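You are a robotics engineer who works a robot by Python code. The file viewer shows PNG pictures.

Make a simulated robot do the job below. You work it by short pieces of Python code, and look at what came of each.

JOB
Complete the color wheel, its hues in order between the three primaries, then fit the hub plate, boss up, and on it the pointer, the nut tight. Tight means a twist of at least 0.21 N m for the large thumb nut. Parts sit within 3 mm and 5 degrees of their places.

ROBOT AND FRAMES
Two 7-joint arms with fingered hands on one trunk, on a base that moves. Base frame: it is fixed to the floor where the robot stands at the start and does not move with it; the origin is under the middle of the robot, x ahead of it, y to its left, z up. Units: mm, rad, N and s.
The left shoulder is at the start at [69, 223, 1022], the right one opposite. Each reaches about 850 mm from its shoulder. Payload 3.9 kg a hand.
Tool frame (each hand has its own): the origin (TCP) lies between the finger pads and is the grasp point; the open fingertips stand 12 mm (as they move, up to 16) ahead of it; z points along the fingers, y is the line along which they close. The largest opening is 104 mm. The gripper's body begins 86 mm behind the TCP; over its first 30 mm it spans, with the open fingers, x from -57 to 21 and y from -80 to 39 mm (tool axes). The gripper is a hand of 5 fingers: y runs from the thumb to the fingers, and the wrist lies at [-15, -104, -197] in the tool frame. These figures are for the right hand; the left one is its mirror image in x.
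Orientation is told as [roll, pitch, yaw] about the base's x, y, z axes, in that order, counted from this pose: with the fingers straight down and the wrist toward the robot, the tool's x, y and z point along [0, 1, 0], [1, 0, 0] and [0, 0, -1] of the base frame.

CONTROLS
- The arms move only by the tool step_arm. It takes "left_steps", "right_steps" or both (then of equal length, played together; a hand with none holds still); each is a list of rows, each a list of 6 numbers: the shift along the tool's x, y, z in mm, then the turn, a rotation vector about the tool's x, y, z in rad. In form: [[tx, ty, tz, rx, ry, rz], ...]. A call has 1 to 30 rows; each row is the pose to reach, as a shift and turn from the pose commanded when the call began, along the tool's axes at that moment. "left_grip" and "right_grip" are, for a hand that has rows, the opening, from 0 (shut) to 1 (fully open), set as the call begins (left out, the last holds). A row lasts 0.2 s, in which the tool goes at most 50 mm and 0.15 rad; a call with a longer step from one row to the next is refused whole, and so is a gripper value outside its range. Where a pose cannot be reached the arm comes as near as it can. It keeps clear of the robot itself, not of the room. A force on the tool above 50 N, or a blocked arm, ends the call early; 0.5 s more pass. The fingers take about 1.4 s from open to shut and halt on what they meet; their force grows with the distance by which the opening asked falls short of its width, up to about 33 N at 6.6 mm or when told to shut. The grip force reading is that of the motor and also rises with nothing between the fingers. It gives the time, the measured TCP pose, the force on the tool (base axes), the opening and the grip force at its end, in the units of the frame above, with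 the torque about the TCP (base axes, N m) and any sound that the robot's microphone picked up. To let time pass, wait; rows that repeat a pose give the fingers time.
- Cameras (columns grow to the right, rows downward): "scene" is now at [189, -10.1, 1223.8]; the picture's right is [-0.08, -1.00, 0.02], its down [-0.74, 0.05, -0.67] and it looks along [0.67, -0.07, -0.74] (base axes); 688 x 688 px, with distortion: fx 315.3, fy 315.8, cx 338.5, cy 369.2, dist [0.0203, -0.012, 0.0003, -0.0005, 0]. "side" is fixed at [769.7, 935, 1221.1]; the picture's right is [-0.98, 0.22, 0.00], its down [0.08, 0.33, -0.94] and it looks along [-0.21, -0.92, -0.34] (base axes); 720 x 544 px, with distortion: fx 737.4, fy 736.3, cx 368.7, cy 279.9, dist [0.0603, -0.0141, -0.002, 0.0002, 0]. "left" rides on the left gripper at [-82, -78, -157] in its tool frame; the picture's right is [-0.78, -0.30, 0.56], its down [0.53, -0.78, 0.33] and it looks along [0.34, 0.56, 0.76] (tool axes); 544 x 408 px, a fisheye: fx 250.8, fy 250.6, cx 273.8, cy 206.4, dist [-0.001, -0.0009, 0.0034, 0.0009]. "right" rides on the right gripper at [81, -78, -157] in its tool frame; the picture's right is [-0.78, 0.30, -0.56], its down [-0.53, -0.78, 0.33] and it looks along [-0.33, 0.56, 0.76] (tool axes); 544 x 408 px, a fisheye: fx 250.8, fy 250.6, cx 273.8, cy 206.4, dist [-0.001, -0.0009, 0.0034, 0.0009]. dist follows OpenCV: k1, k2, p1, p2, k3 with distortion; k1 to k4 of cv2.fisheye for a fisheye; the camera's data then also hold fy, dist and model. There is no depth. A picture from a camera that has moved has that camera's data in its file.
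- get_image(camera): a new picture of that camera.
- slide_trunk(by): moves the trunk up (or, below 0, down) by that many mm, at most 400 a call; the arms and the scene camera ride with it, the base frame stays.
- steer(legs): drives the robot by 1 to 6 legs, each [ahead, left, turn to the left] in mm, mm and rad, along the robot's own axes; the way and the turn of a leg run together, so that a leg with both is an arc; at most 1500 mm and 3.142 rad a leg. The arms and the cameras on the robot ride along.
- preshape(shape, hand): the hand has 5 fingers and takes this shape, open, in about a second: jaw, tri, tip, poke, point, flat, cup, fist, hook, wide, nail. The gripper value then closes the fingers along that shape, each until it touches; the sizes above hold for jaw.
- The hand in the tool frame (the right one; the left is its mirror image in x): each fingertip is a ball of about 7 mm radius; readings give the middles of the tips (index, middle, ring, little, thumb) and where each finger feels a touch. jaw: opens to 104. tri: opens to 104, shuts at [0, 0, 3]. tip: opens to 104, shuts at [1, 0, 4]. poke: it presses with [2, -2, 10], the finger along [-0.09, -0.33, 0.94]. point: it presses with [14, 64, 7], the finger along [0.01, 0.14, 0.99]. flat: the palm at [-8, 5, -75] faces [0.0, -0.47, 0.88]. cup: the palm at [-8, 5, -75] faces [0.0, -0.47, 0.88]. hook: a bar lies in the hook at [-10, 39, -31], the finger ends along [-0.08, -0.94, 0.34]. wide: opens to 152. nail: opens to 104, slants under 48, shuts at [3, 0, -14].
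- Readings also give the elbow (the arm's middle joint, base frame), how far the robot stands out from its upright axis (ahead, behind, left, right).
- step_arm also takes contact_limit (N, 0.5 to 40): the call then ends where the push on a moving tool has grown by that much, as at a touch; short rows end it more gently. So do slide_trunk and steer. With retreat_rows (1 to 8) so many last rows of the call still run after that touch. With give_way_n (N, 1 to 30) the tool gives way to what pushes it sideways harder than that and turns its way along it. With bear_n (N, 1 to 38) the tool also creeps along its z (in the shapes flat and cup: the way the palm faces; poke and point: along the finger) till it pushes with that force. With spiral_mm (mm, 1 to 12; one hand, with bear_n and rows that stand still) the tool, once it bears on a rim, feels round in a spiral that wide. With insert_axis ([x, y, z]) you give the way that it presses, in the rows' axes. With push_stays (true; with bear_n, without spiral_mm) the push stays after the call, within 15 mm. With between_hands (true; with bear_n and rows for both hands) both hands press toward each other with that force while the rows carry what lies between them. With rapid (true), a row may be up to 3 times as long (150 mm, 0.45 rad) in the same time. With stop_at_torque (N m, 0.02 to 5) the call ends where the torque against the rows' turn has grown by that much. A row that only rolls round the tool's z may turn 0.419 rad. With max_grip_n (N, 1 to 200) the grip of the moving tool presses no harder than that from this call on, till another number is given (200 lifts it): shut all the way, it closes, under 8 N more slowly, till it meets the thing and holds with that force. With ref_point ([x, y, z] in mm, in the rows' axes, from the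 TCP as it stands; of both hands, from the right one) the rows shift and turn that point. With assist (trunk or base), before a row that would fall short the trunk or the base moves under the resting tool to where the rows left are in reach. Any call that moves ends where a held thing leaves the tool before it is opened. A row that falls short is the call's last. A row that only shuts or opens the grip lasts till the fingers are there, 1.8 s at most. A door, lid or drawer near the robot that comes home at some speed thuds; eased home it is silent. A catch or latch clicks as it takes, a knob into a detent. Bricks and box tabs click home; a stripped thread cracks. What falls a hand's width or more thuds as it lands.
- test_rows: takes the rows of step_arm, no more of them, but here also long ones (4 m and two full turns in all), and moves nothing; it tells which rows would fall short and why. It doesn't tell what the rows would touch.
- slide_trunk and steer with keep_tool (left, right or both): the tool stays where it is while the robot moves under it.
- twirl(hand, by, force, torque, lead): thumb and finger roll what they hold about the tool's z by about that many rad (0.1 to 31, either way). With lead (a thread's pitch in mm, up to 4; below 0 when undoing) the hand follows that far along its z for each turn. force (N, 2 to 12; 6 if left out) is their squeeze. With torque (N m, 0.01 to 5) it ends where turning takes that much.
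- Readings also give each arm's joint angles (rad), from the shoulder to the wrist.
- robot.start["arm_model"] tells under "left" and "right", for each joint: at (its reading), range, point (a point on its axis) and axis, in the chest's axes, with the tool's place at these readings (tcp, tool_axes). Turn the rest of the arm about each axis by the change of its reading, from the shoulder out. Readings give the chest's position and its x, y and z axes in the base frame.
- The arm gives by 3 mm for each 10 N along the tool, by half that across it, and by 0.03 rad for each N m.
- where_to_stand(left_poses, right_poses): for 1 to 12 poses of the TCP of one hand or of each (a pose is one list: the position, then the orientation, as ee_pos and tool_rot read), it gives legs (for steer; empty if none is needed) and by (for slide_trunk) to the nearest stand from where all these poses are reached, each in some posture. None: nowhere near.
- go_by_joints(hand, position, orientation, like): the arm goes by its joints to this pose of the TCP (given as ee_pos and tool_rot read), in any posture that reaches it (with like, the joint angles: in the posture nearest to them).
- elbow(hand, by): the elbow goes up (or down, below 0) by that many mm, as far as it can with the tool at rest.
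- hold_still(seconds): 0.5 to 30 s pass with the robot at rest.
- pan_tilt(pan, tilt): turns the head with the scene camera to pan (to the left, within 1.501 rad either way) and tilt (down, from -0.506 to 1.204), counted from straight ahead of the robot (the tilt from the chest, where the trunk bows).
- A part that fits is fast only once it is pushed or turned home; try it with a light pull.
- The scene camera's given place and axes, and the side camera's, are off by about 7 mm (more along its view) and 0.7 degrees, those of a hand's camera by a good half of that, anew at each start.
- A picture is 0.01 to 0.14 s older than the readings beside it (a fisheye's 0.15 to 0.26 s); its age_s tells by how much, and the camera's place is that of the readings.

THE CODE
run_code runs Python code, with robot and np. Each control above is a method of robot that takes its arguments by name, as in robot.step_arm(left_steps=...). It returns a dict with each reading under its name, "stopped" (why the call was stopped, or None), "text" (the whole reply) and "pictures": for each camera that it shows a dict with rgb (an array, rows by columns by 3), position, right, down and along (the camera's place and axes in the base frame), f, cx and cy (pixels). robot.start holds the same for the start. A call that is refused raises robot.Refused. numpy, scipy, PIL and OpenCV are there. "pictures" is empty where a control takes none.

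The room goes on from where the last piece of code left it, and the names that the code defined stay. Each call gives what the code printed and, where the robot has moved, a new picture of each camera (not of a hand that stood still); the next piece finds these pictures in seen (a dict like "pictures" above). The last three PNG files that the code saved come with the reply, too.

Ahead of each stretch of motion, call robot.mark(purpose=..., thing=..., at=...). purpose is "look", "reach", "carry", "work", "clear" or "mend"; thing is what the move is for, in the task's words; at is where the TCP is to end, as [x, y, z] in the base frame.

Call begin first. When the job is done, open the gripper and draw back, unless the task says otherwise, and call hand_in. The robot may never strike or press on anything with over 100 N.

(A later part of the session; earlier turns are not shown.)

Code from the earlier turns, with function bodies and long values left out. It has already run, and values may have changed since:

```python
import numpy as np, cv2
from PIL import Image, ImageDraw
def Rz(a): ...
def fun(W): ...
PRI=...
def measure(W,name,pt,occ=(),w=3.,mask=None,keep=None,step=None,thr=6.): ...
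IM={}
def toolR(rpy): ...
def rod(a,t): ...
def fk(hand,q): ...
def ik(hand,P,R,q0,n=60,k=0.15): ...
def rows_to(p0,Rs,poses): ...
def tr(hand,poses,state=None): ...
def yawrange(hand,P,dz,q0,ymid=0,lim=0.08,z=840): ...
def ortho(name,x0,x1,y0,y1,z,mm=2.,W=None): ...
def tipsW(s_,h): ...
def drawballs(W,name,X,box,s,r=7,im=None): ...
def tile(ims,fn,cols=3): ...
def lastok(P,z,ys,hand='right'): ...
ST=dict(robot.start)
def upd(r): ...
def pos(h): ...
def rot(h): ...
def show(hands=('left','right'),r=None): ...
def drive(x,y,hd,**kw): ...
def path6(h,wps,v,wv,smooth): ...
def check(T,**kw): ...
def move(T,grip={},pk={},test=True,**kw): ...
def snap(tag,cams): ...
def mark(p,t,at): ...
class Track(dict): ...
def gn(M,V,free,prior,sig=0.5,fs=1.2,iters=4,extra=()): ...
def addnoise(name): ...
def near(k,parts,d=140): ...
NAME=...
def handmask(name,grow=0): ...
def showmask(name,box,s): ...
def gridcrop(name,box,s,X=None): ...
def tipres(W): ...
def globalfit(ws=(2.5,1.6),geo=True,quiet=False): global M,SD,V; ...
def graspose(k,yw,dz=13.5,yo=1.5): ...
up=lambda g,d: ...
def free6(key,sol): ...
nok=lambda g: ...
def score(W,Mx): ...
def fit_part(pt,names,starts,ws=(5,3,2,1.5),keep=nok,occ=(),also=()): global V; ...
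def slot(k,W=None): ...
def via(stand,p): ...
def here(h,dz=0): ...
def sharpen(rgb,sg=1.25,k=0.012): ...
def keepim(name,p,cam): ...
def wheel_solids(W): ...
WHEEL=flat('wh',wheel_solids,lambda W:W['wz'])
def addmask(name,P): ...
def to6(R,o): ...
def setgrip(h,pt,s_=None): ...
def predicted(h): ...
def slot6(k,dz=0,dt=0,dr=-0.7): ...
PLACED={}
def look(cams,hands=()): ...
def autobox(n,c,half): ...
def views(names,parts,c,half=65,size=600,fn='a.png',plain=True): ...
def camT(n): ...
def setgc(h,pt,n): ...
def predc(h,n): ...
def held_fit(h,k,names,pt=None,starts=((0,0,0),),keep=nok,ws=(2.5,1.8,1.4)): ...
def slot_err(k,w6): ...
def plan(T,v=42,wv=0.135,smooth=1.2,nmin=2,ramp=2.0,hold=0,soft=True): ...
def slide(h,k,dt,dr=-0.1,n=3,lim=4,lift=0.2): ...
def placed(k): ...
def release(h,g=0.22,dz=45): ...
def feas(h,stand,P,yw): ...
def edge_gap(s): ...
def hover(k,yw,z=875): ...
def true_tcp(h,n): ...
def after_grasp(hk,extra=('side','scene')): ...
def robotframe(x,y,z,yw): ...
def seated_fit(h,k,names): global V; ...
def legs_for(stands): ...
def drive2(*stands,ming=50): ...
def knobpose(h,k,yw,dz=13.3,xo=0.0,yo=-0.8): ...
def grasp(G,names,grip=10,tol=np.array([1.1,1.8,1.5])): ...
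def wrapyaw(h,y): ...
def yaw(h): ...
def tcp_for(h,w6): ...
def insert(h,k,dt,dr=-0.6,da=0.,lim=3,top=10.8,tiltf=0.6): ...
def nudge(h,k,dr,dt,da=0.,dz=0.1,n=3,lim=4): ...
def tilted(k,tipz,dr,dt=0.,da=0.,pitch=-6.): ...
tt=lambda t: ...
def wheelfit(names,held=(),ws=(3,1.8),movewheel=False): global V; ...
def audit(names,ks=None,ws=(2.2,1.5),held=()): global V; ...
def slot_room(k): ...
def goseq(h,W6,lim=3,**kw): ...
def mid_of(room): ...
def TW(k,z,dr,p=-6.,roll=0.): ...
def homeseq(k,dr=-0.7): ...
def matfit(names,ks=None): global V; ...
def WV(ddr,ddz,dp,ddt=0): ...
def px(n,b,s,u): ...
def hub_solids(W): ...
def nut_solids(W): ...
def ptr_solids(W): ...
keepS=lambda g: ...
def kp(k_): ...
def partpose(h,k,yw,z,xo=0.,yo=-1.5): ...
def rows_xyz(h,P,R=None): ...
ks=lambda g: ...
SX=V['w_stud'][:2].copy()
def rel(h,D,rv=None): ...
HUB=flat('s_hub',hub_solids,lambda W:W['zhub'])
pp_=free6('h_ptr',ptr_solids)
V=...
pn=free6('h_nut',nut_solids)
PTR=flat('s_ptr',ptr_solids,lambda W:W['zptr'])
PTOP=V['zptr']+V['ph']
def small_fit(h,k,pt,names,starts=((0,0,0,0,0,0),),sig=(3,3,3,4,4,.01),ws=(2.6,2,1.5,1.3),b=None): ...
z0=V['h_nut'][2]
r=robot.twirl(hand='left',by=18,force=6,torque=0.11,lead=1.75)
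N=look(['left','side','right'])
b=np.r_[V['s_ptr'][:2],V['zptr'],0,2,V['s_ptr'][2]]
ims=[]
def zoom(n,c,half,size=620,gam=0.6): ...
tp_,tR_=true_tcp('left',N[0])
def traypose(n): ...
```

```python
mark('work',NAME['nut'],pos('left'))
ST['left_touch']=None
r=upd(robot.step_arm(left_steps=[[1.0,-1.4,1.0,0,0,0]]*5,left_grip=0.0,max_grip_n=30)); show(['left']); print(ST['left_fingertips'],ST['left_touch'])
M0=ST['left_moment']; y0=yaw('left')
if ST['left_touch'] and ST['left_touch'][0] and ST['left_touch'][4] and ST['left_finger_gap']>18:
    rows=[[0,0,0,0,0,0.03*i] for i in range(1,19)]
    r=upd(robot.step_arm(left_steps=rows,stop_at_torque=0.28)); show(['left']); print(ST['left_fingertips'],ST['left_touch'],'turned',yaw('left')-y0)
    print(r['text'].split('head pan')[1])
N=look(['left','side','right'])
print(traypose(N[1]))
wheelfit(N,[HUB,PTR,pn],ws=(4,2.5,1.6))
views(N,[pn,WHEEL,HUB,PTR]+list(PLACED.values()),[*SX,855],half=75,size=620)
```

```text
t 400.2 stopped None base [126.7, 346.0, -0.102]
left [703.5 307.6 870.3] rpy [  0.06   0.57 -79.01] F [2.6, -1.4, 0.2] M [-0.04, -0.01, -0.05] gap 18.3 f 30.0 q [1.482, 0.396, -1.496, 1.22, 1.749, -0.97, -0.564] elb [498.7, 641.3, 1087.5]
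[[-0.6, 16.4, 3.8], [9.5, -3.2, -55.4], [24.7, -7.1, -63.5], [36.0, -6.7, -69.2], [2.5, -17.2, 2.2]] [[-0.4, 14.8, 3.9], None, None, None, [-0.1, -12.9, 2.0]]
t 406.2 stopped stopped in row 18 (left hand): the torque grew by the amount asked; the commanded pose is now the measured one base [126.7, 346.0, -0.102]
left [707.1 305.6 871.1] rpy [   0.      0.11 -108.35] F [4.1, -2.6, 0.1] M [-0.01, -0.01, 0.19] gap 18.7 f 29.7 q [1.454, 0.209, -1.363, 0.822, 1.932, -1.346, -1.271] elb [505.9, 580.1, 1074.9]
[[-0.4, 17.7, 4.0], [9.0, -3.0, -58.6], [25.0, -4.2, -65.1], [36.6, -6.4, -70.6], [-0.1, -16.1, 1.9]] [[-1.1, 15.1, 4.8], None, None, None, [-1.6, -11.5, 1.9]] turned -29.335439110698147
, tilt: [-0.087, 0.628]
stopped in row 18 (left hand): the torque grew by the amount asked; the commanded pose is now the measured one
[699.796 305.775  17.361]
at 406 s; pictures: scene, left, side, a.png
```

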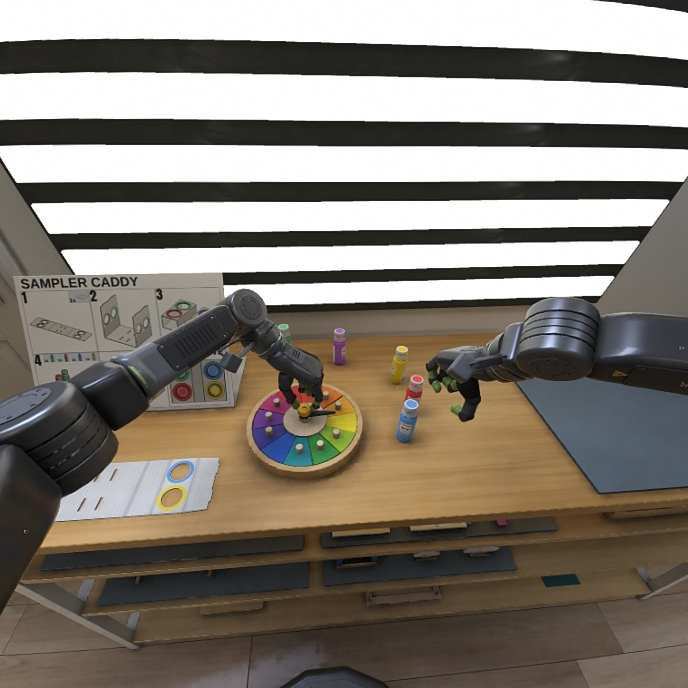

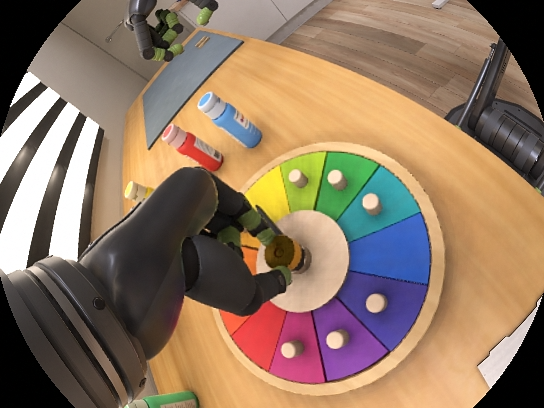

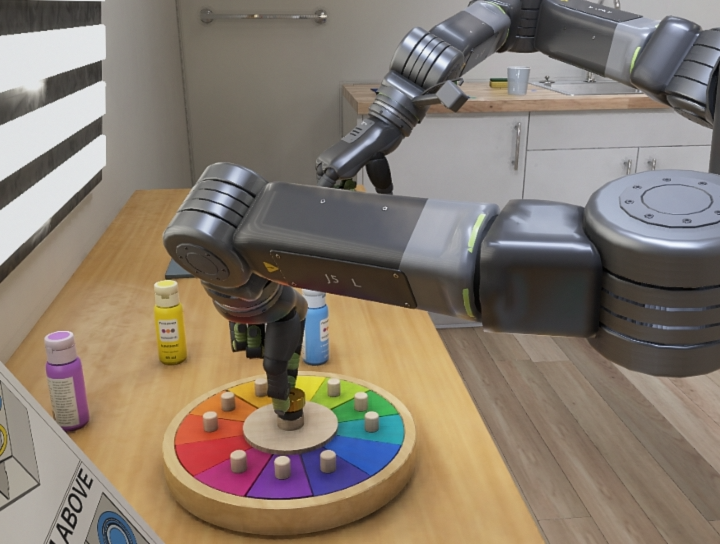

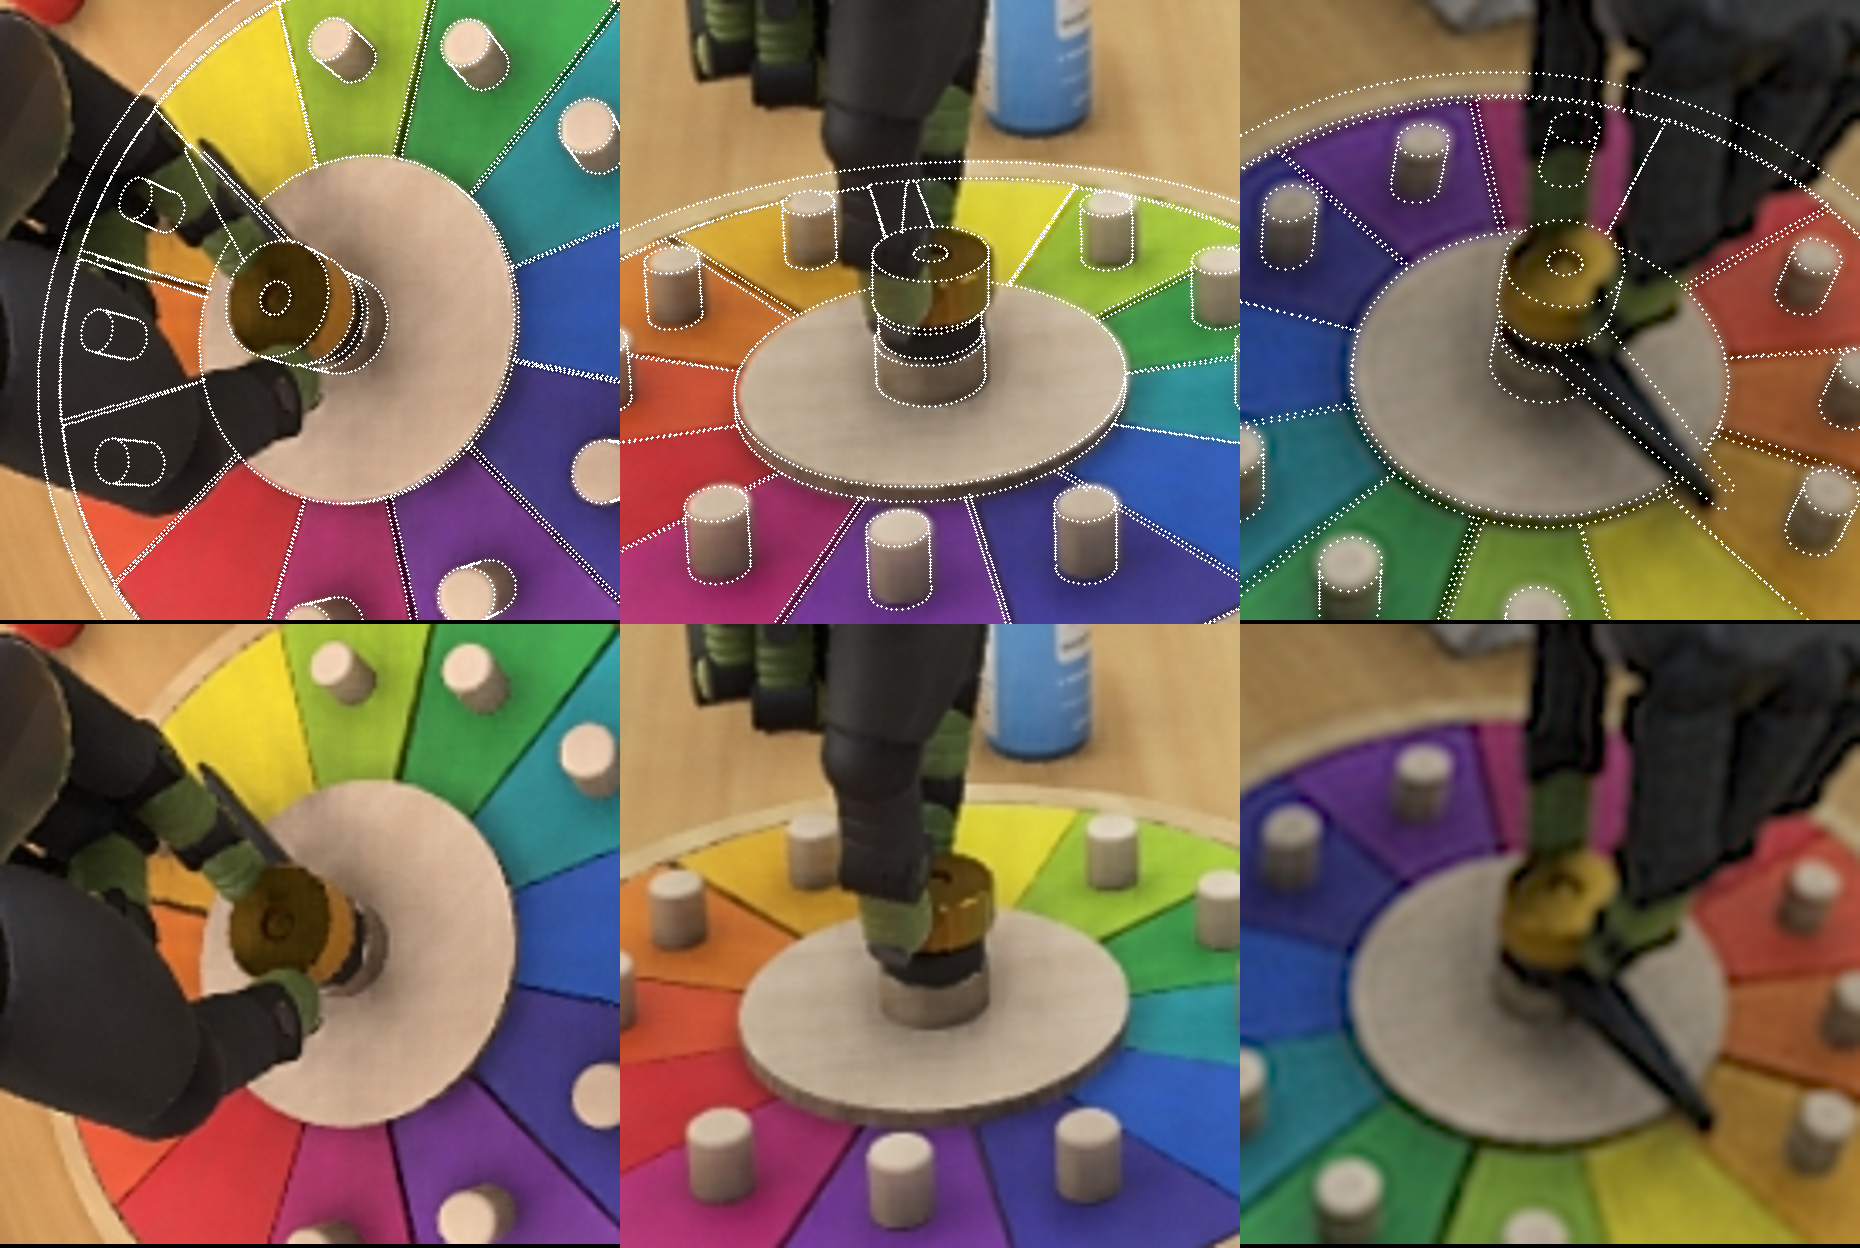

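```python
print(V['e_'+N[0]],V['e_left87'],V['e_left86'])
tp_,tR_=true_tcp('left',N[0]); print(tp_,pos('left'),'nut in tool',(np.r_[SX,858.5]-tp_)@tR_)
for n in('left85','left86','left87',N[0]):
    s_=IM[n]['st']; print(n,np.array(s_['left_ee_pos']),IM[n]['position'],(np.array(IM[n]['position'])-s_['left_ee_pos'])@toolR(s_['left_tool_rot']),true_tcp('left',n)[0])
print(r['text'][:420])
print(robot.test_rows(left_steps=[[0,0,0,0,0,a] for a in(0.1,0.2,0.3,0.4)])['text'][:260])
```

```text
[-1.29  -0.34   0.961  0.016  0.076 -0.179] [-0.531 -1.335  0.62  -0.026  0.127  0.027] [ 0.564 -1.872  0.029 -0.028 -0.079 -0.028]
[707.535 304.281 870.993] [707.1 305.6 871.1] nut in tool [-7.031  0.905 12.512]
left85 [700.4 305.7 875.4] [ 594.9  265.2 1032.1] [ -80.639  -78.996 -156.788] [701.287 304.653 875.217]
left86 [700.  305.4 872.1] [ 595.8  265.5 1028.9] [ -79.546  -78.071 -156.886] [700.667 303.767 872.493]
left87 [700.4 304.5 871.7] [ 607.9  364.5 1030.2] [ -79.524  -78.271 -157.569] [700.295 303.112 871.711]
left89 [707.1 305.6 871.1] [ 653.7  405.  1028.1] [ -81.973  -77.853 -156.845] [707.535 304.281 870.993]
time_s: 406.2
left_ee_pos: [707.1, 305.6, 871.1]
left_tool_rot: [0.0, 0.002, -1.891]
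left_force: [4.1, -2.6, 0.1]
left_moment: [-0.01, -0.01, 0.19]
left_finger_gap: 18.7
left_finger_force: 29.7
left_shape: tip
left_fingertips: [[-0.4, 17.7, 4.0], [9.0, -3.0, -58.6], [25.0, -4.2, -65.1], [36.6, -6.4, -70.6], [-0.1, -16.1, 1.9]]
left_touch: [[-1.1, 15.1, 4.8], -, -, -, [-1.6, -11.5, 1.9]]
left_joint angles: [1.454, 0.2
every row is in reach
left fingertips at the last pose, as now bent (base frame): [[692.0, 293.0, 866.0], [713.0, 303.0, 929.0], [726.0, 293.0, 935.0], [736.0, 286.0, 940.0], [715.0, 319.0, 869.0]]
at 406 s; pictures: scene, side
```

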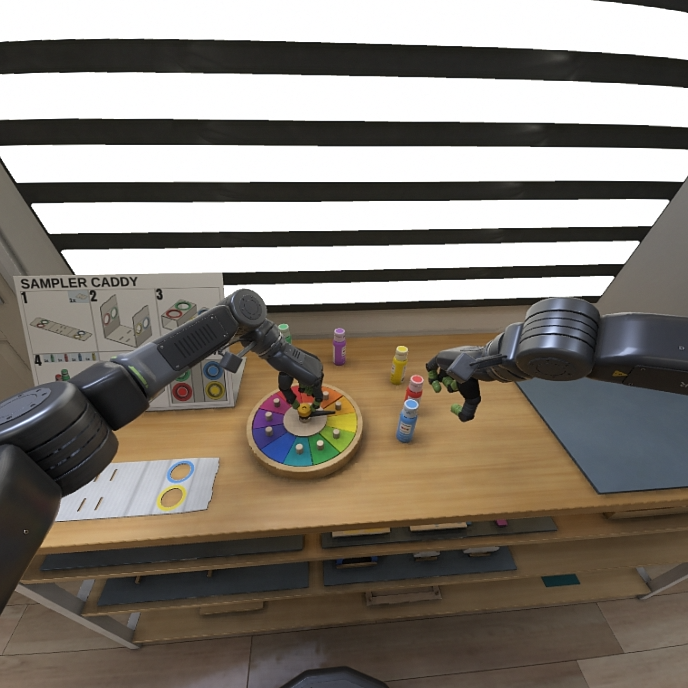

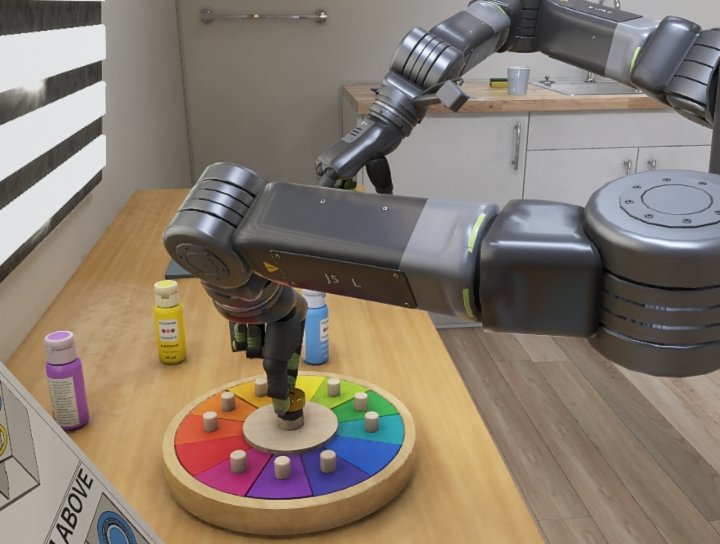

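```python
c_t=(np.r_[SX,858.5]-tp_)@tR_
d=np.array([c_t[0]+0.5,c_t[1]+0.5,0.])
f_=[0,0,0.35,0.8,1,1,1,1,1,1,1]; a_=[0,0,0.06,0.2,0.38,0.56,0.74,0.88,0.97,1.0,1.0]
rows=[[*(d*f),0,0,-a] for f,a in zip(f_,a_)]
mark('work',NAME['nut'],pos('left')+rot('left')@d)
r=upd(robot.step_arm(left_steps=rows,left_grip=0.35)); show(['left']); print(ST['left_fingertips'])
N=look(['left','side','right'])
wh_new=traypose(N[1]); print(wh_new)
```

```text
t 410.5 stopped None base [126.6, 346.0, -0.102]
left [696.  308.8 871. ] rpy [ -0.11   0.17 -51.45] F [-2.9, 2.8, -1.2] M [0.01, 0.01, -0.01] gap 36.9 f 0.0 q [1.531, 0.468, -1.604, 1.487, 1.299, -0.853, 0.3] elb [492.8, 665.2, 1097.8]
[[-0.1, 26.2, 3.9], [8.2, -3.5, -47.4], [25.0, -6.4, -54.6], [36.3, -9.5, -62.1], [-1.8, -26.6, 2.6]]
[700.836 306.363  15.977]
at 410 s; pictures: scene, left, side
```

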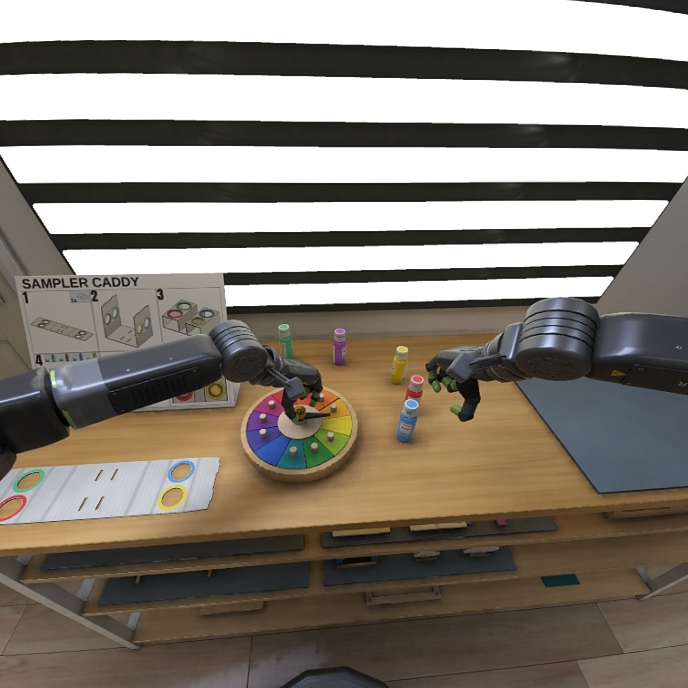

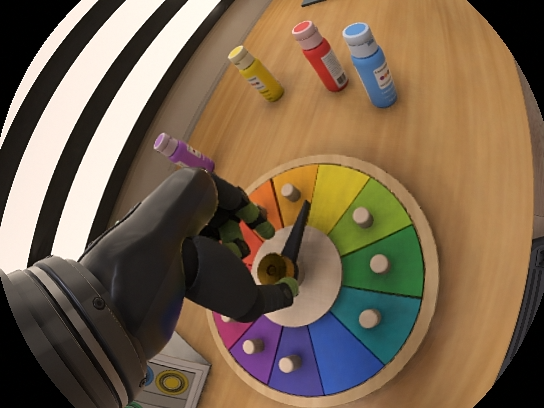

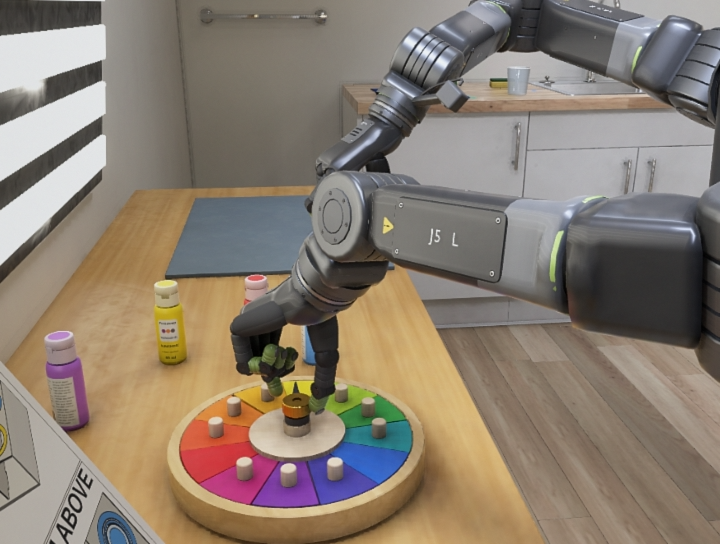

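```python
print(r['text'][:520])
Vold=dict(V)
def shifted(W0,wh):
    """copy of the parameters with the tray and everything on it moved to wh"""
    W=dict(W0); o=W0['wh']; R2=Rz(np.radians(wh[2]-o[2]))[:2,:2]
    for k in list(W0):
        if k.startswith('s_') or k=='w_stud': W[k]=np.r_[R2@(W0[k][:2]-o[:2])+wh[:2],W0[k][2]+wh[2]-o[2]]
    for k in('h_nut','h_ptr'): W[k]=W0[k].copy(); W[k][:2]=R2@(W0[k][:2]-o[:2])+wh[:2]; W[k][5]+=wh[2]-o[2]
    W['wh']=np.array(wh,float); return W
Nall=N+look(['scene'])
best=[]
for dx in(-12,-8,-4):
  for dy in(8,13,18):
    W=shifted(Vold,Vold['wh']+[dx,dy,0])
    for w in(5,3,2,1.5):
        Mx=[m for m in(measure(W,n,WHEEL,[HUB,PTR,pn]+list(PLACED.values()),w=w,step=4.) for n in(N[1],N[0],N[2])) if m]
        W2,_=gn(Mx,W,['wh'],{**PRI,'wh':(W['wh'].copy(),np.array([8.,8.,10.]))},iters=2,fs=max(1.2,w/1.5)); W=shifted(W,W2['wh'])
    best.append((score(W,Mx),W['wh'])); print(dx,dy,best[-1])
V=shifted(Vold,max(best,key=lambda b:b[0])[1])
views(N,[pn,WHEEL,HUB,PTR]+list(PLACED.values()),[*V['wh'][:2],840],half=130,size=620)
```

```text
time_s: 410.5
left_ee_pos: [696.0, 308.8, 871.0]
left_tool_rot: [-0.002, 0.003, -0.898]
left_force: [-2.9, 2.8, -1.2]
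left_moment: [0.01, 0.01, -0.01]
left_finger_gap: 36.9
left_finger_force: 0.0
left_shape: tip
left_fingertips: [[-0.1, 26.2, 3.9], [8.2, -3.5, -47.4], [25.0, -6.4, -54.6], [36.3, -9.5, -62.1], [-1.8, -26.6, 2.6]]
left_touch: [-, -, -, -, [1.7, -21.3, 3.5]]
left_joint angles: [1.531, 0.468, -1.604, 1.487, 1.299, -0.853, 0.3]
left_elbow: [492.8, 665.2, 1097.8]
right_ee_pos: [590.3, 71.1, 955.5]
right_
-12 8 (np.float64(0.44512229402648884), array([693.333, 317.697,  16.441]))
-12 13 (np.float64(0.5170114894392597), array([694.076, 318.681,  16.393]))
-12 18 (np.float64(0.3673053277302086), array([692.991, 320.173,  16.22 ]))
-8 8 (np.float64(0.5237025491756496), array([694.292, 318.423,  16.342]))
-8 13 (np.float64(0.5214135946362035), array([694.301, 318.619,  16.471]))
-8 18 (np.float64(0.5076240006613556), array([694.246, 319.07 ,  16.288]))
-4 8 (np.float64(0.5258328834344195), array([694.477, 318.436,  16.5  ]))
-4 13 (np.float64(0.5255101856462023), array([694.471, 318.621,  16.583]))
-4 18 (np.float64(0.5081389268685625), array([694.588, 319.01 ,  16.096]))
at 410 s; pictures: a.png
```

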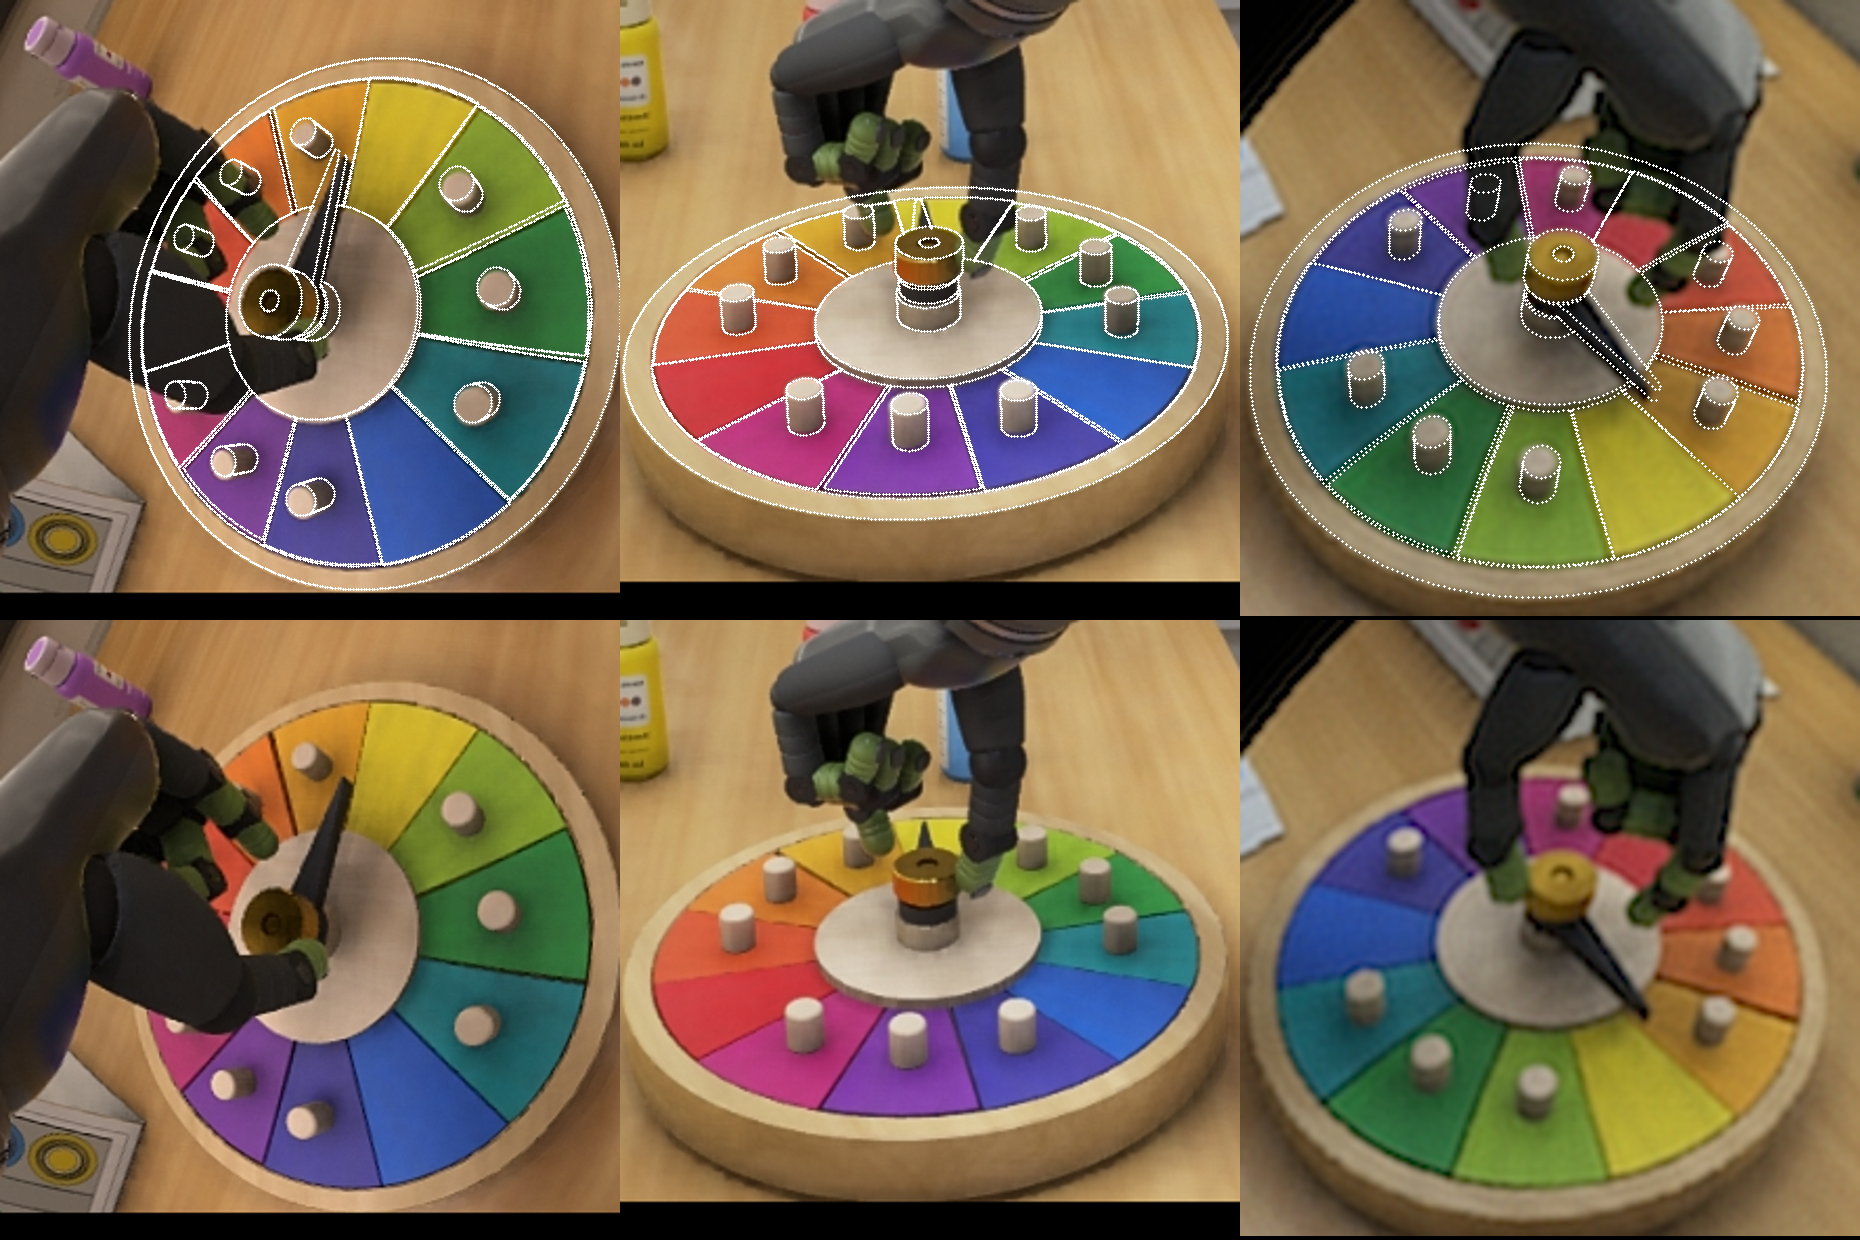

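```python
Mx=wheelfit(Nall,[HUB,PTR,pn],ws=(3,2,1.5),movewheel=False)
wh_s=traypose(N[1]); print(wh_s, V['wh'])
V=shifted(V,np.r_[wh_s[:2]+[0.0,0.06],wh_s[2]-0.29])
wheelfit(Nall,[HUB,PTR,pn],ws=(3,2,1.5)); print({n:V['e_'+n] for n in Nall if 'e_'+n in V})
SX=V['w_stud'][:2].copy(); print('SX',SX)
b=np.r_[SX,858.5,0,0,0]; small_fit('left','nut',pn,N,[(0,0,z,0,0,0) for z in(-1.5,0)],b=b,sig=(2,2,4,3,3,.01))
tp_,tR_=true_tcp('left',N[0]); c_t=(V['h_nut'][:3]-tp_)@tR_; print(tp_,'nut in tool',c_t)
audit(N)
views(N,[pn,HUB,PTR],[*SX,862],half=40,size=620)
```

```text
[695.132 318.349  16.881] [694.477 318.436  16.5  ]
{'left90': array([-0.489, -0.557,  0.315,  0.211, -0.065, -0.081]), 'right90': array([ 0.151, -0.97 ,  1.338, -0.026,  0.031,  0.024])}
SX [695.097 318.28 ]
pred [695.097 318.28  858.5     0.      0.      0.   ] fit [695.032 318.45  858.422   1.847  -0.715   0.   ] sd [0.108 0.104 0.076 0.465 0.499 0.01 ] {'left90': 0.66, 'side90': 0.63, 'right90': 0.7}
off [-0.066  0.169] over stud top -10.44 over pointer 2.33
[696.902 307.691 871.414] nut in tool [ 5.276 -9.597 12.965]
bg {'dr': -0.3, 'dt': -0.36, 'dz': 0.0, 'da': -0.16, 'roll': 0.0, 'pitch': 0.0}
yo {'dr': 0.27, 'dt': -0.92, 'dz': 0.0, 'da': -2.19, 'roll': 0.0, 'pitch': 0.0}
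yg {'dr': -0.13, 'dt': 0.15, 'dz': 0.0, 'da': 0.1, 'roll': 0.0, 'pitch': 0.0}
ro {'dr': 0.05, 'dt': -0.52, 'dz': 0.0, 'da': 0.4, 'roll': 0.0, 'pitch': 0.0}
bv {'dr': -0.4, 'dt': 0.29, 'dz': 0.0, 'da': 0.24, 'roll': 0.0, 'pitch': 0.0}
o {'dr': 0.03, 'dt': 0.27, 'dz': 0.0, 'da': -1.42, 'roll': 0.0, 'pitch': 0.0}
rv {'dr': -0.34, 'dt': -1.01, 'dz': 0.0, 'da': -0.12, 'roll': 0.0, 'pitch': 0.0}
v {'dr': -1.68, 'dt': -0.36, 'dz': 0.0, 'da': -0.84, 'roll': 0.0, 'pitch': 0.0}
g {'dr': -0.82, 'dt': -0.16, 'dz': 0.0, 'da': 1.05, 'roll': 0.0, 'pitch': 0.0}
at 410 s; pictures: a.png
```

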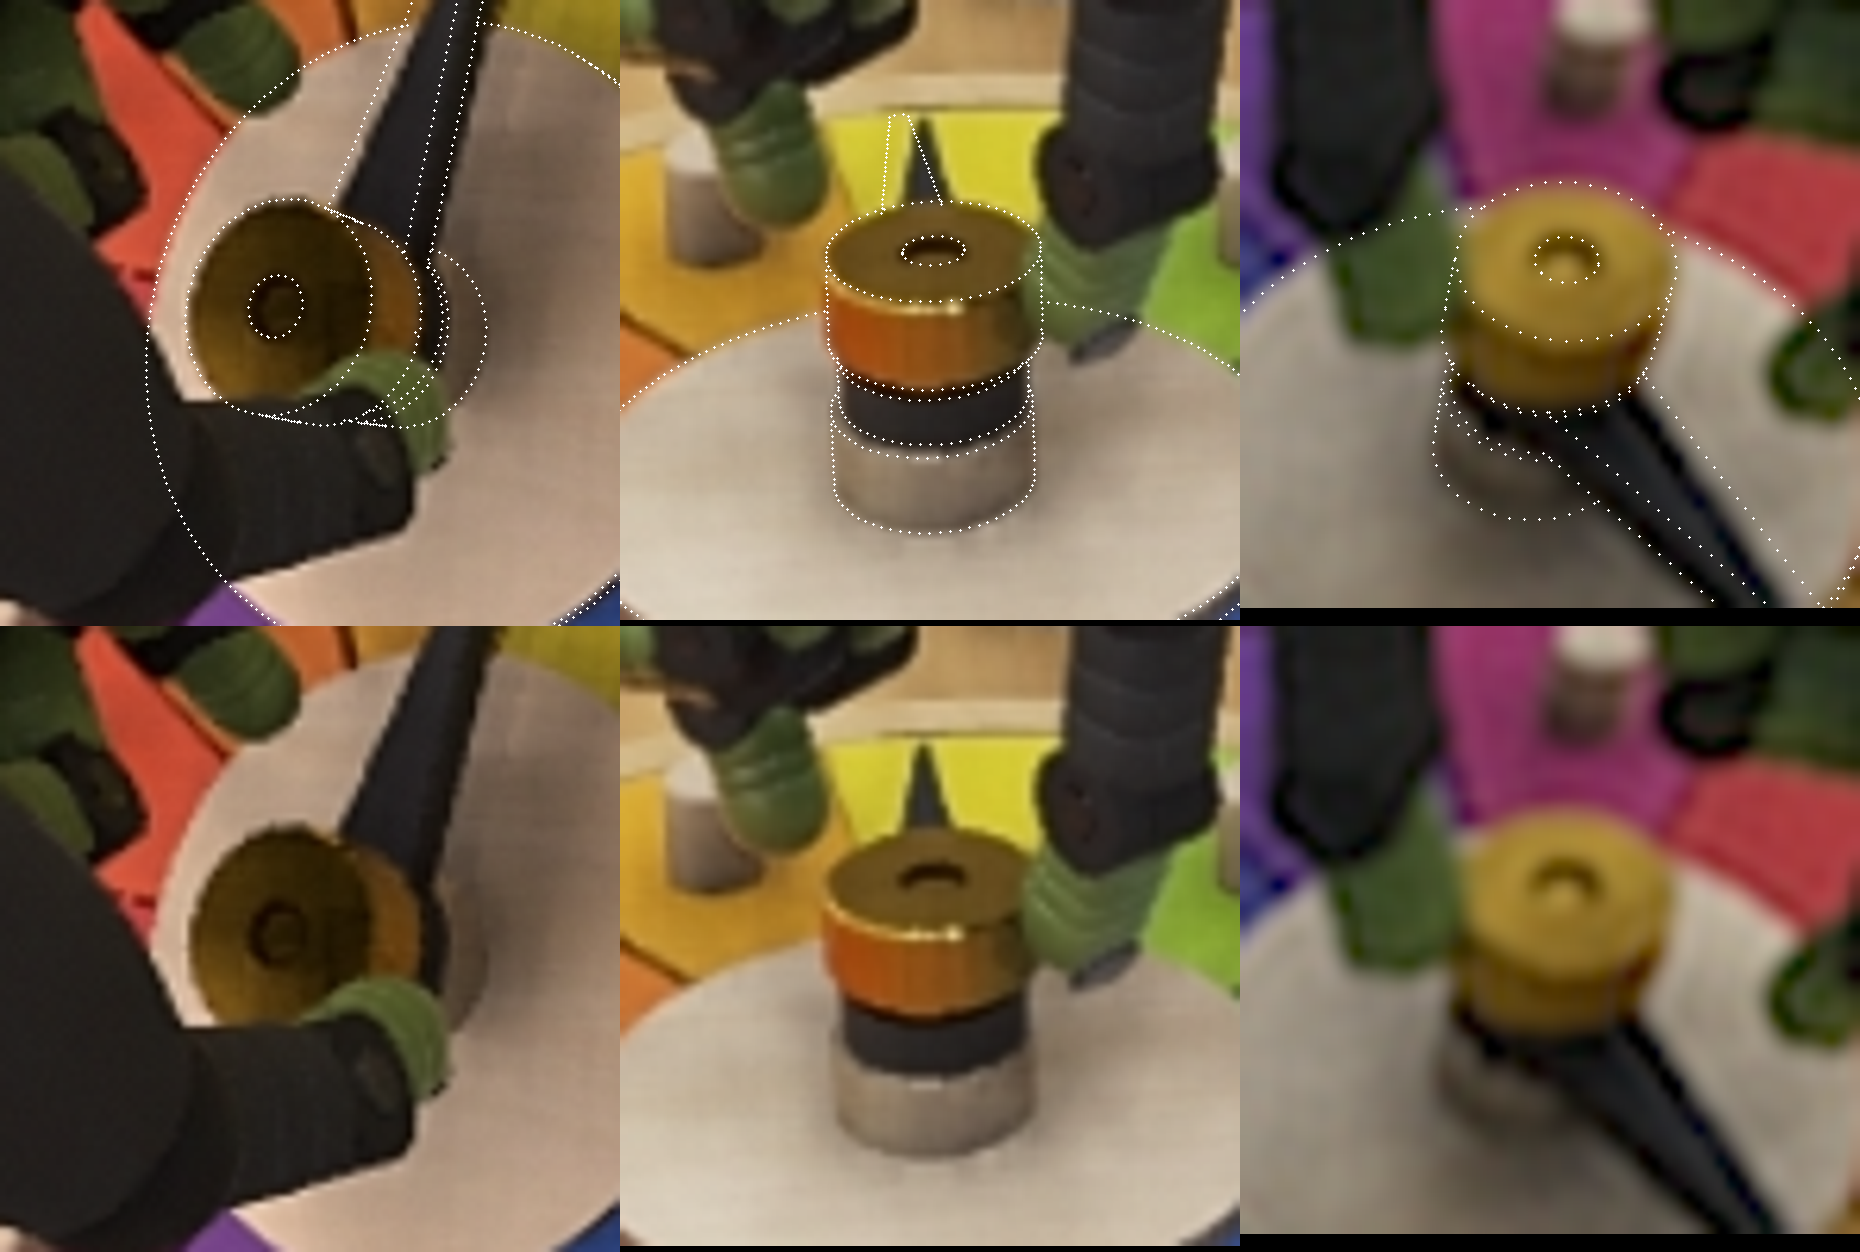

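```python
d=np.array([c_t[0]+0.4,c_t[1]+0.4,0.4])
rows=[[*(d*f),0,0,0] for f in(0.15,0.35,0.55,0.75,0.92,1,1)]
mark('mend',NAME['nut'],pos('left')+rot('left')@d)
ST['left_touch']=None
r=upd(robot.step_arm(left_steps=rows)); show(['left']); print(ST['left_fingertips'],ST['left_touch'])
N=look(['left','side','right'])
wh_s=traypose(N[1]); print(wh_s)
V=shifted(V,np.r_[wh_s[:2]+[0.0,0.06],wh_s[2]-0.29]); SX=V['w_stud'][:2].copy()
b=np.r_[SX,858.5,0,0,0]; small_fit('left','nut',pn,N,[(0,0,z,0,0,0) for z in(-1.5,0)],b=b,sig=(2,2,4,3,3,.01))
tp_,tR_=true_tcp('left',N[0]); c_t=(V['h_nut'][:3]-tp_)@tR_; print(tp_,'nut in tool',c_t)
views(N[:2],[pn,HUB,PTR],[*SX,862],half=40,size=620)
```

```text
t 412.4 stopped None base [126.7, 346.0, -0.102]
left [696.3 316.8 870.3] rpy [  0.11   0.06 -51.45] F [-0.4, 1.0, 0.4] M [0.03, -0.02, 0.0] gap 35.3 f 0.0 q [1.527, 0.494, -1.602, 1.504, 1.299, -0.852, 0.288] elb [488.2, 670.1, 1099.1]
[[-0.1, 26.2, 3.9], [8.2, -3.5, -47.4], [25.0, -6.4, -54.6], [36.3, -9.5, -62.1], [-0.4, -26.2, 3.1]] None
[695.176 318.351  16.743]
pred [695.141 318.282 858.5     0.      0.      0.   ] fit [695.145 318.156 857.893  -2.031   0.235  -0.   ] sd [0.105 0.1   0.079 0.464 0.485 0.01 ] {'left92': 0.72, 'side92': 0.58, 'right92': 0.66}
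off [ 0.004 -0.126] over stud top -10.97 over pointer 1.8
[696.239 314.024 870.192] nut in tool [ 1.711 -3.908 12.301]
at 412 s; pictures: scene, left, side, a.png
```

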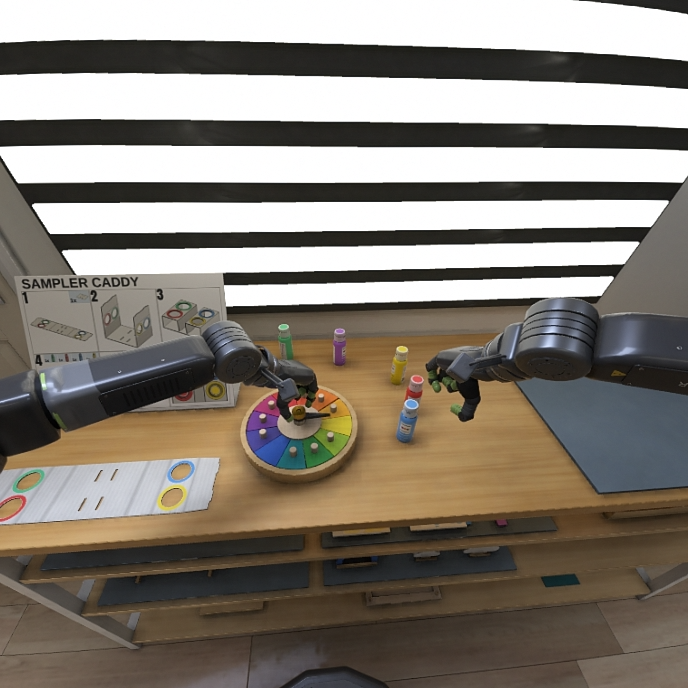

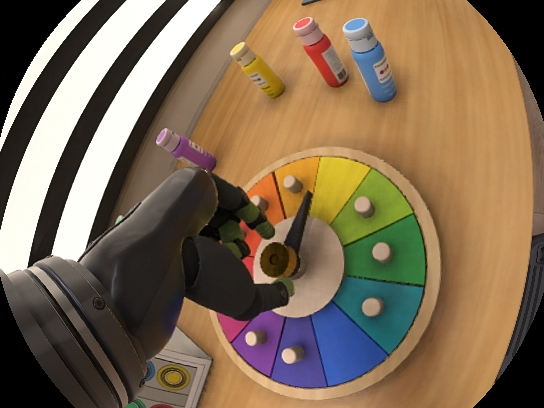

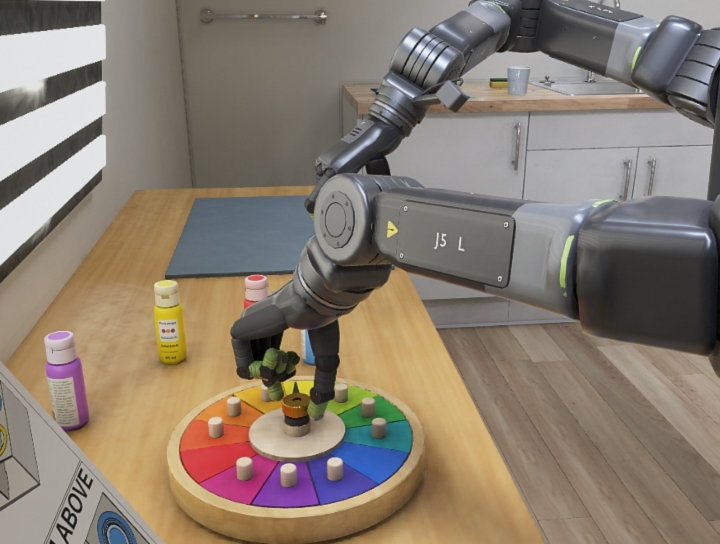

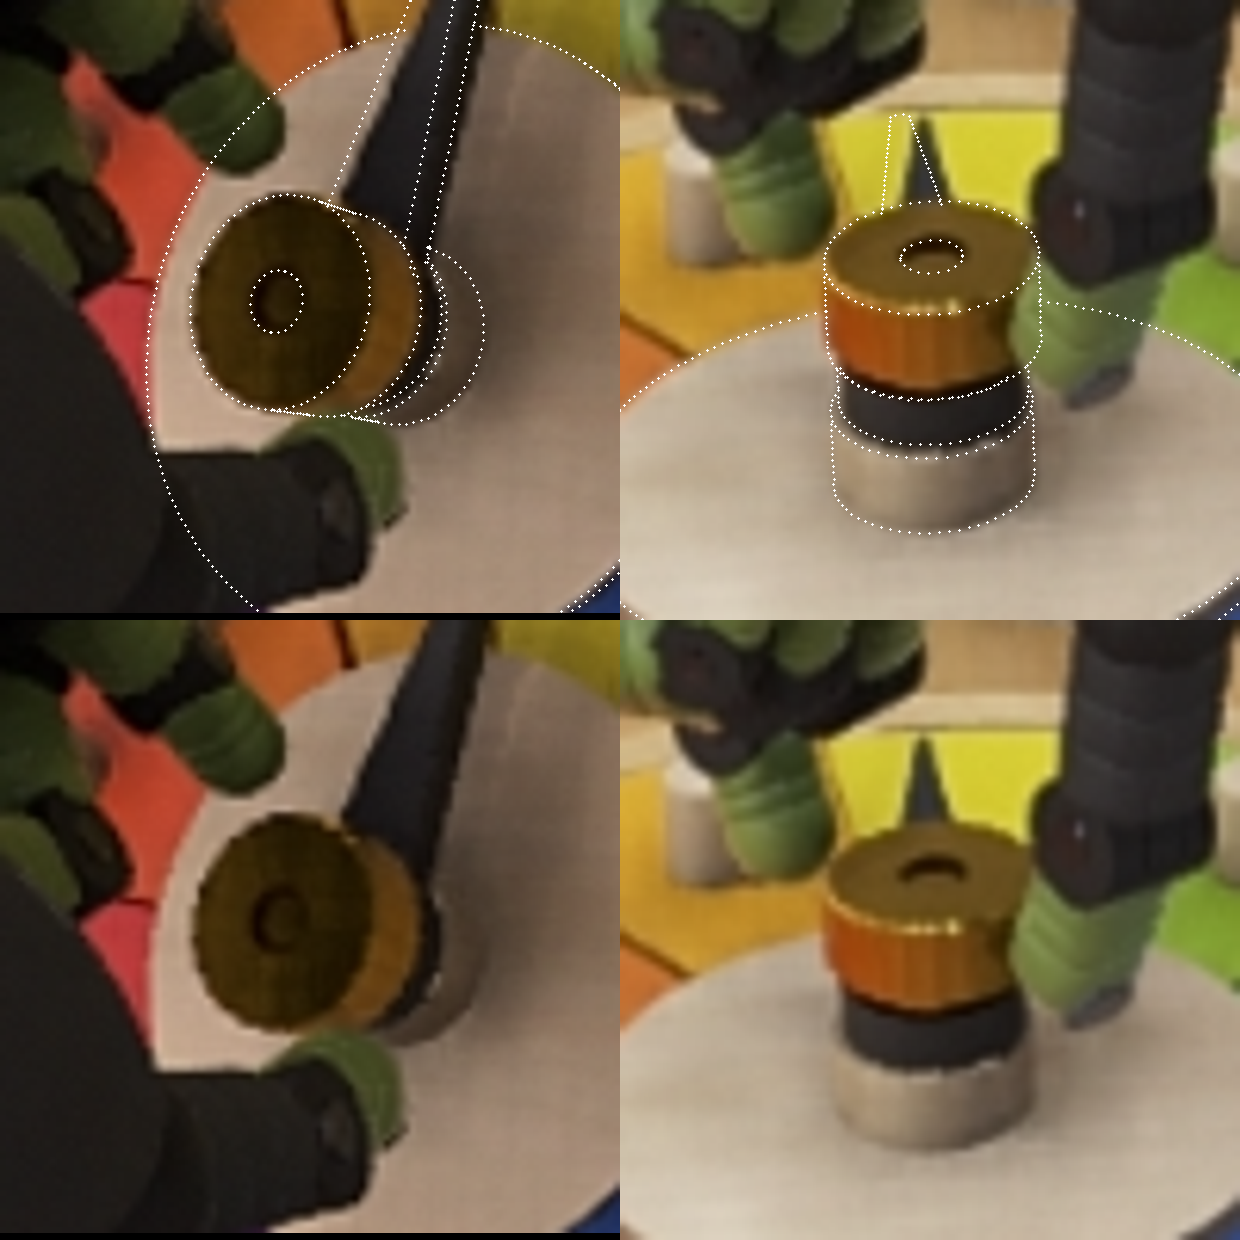

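```python
d=np.array([c_t[0]+0.4,c_t[1]+0.5,0.])
mark('work',NAME['nut'],pos('left')+rot('left')@d)
r=upd(robot.step_arm(left_steps=[[*(d*f),0,0,0] for f in(0.4,0.8,1,1)])); show(['left'])
N=look(['left','side'])
wheelfit(N,[HUB,PTR,pn],ws=(3,2,1.5)); tp_,tR_=true_tcp('left',N[0]); c_t=(np.r_[SX,858.3]-tp_)@tR_; print('nut in tool',c_t)
if np.hypot(c_t[0]+0.4,c_t[1]+0.5)<2.3:
    y0=yaw('left')
    r=robot.twirl(hand='left',by=1.6,force=12,torque=0.30,lead=1.25); upd(r); show(['left'])
    print(r['text'].split('head pan')[1],'wrist turned',yaw('left')-y0)
    N=look(['left','side','right']); print(traypose(N[1]))
```

```text
t 413.2 stopped None base [126.7, 346.0, -0.102]
left [697.8 321.4 870.3] rpy [  0.17  -0.06 -51.68] F [-0.3, 0.1, -0.1] M [-0.04, 0.0, 0.02] gap 35.5 f 0.1 q [1.525, 0.504, -1.599, 1.506, 1.304, -0.852, 0.278] elb [486.6, 674.6, 1099.8]
nut in tool [-3.478 -0.008 12.172]
at 413 s; pictures: scene, left, side
```

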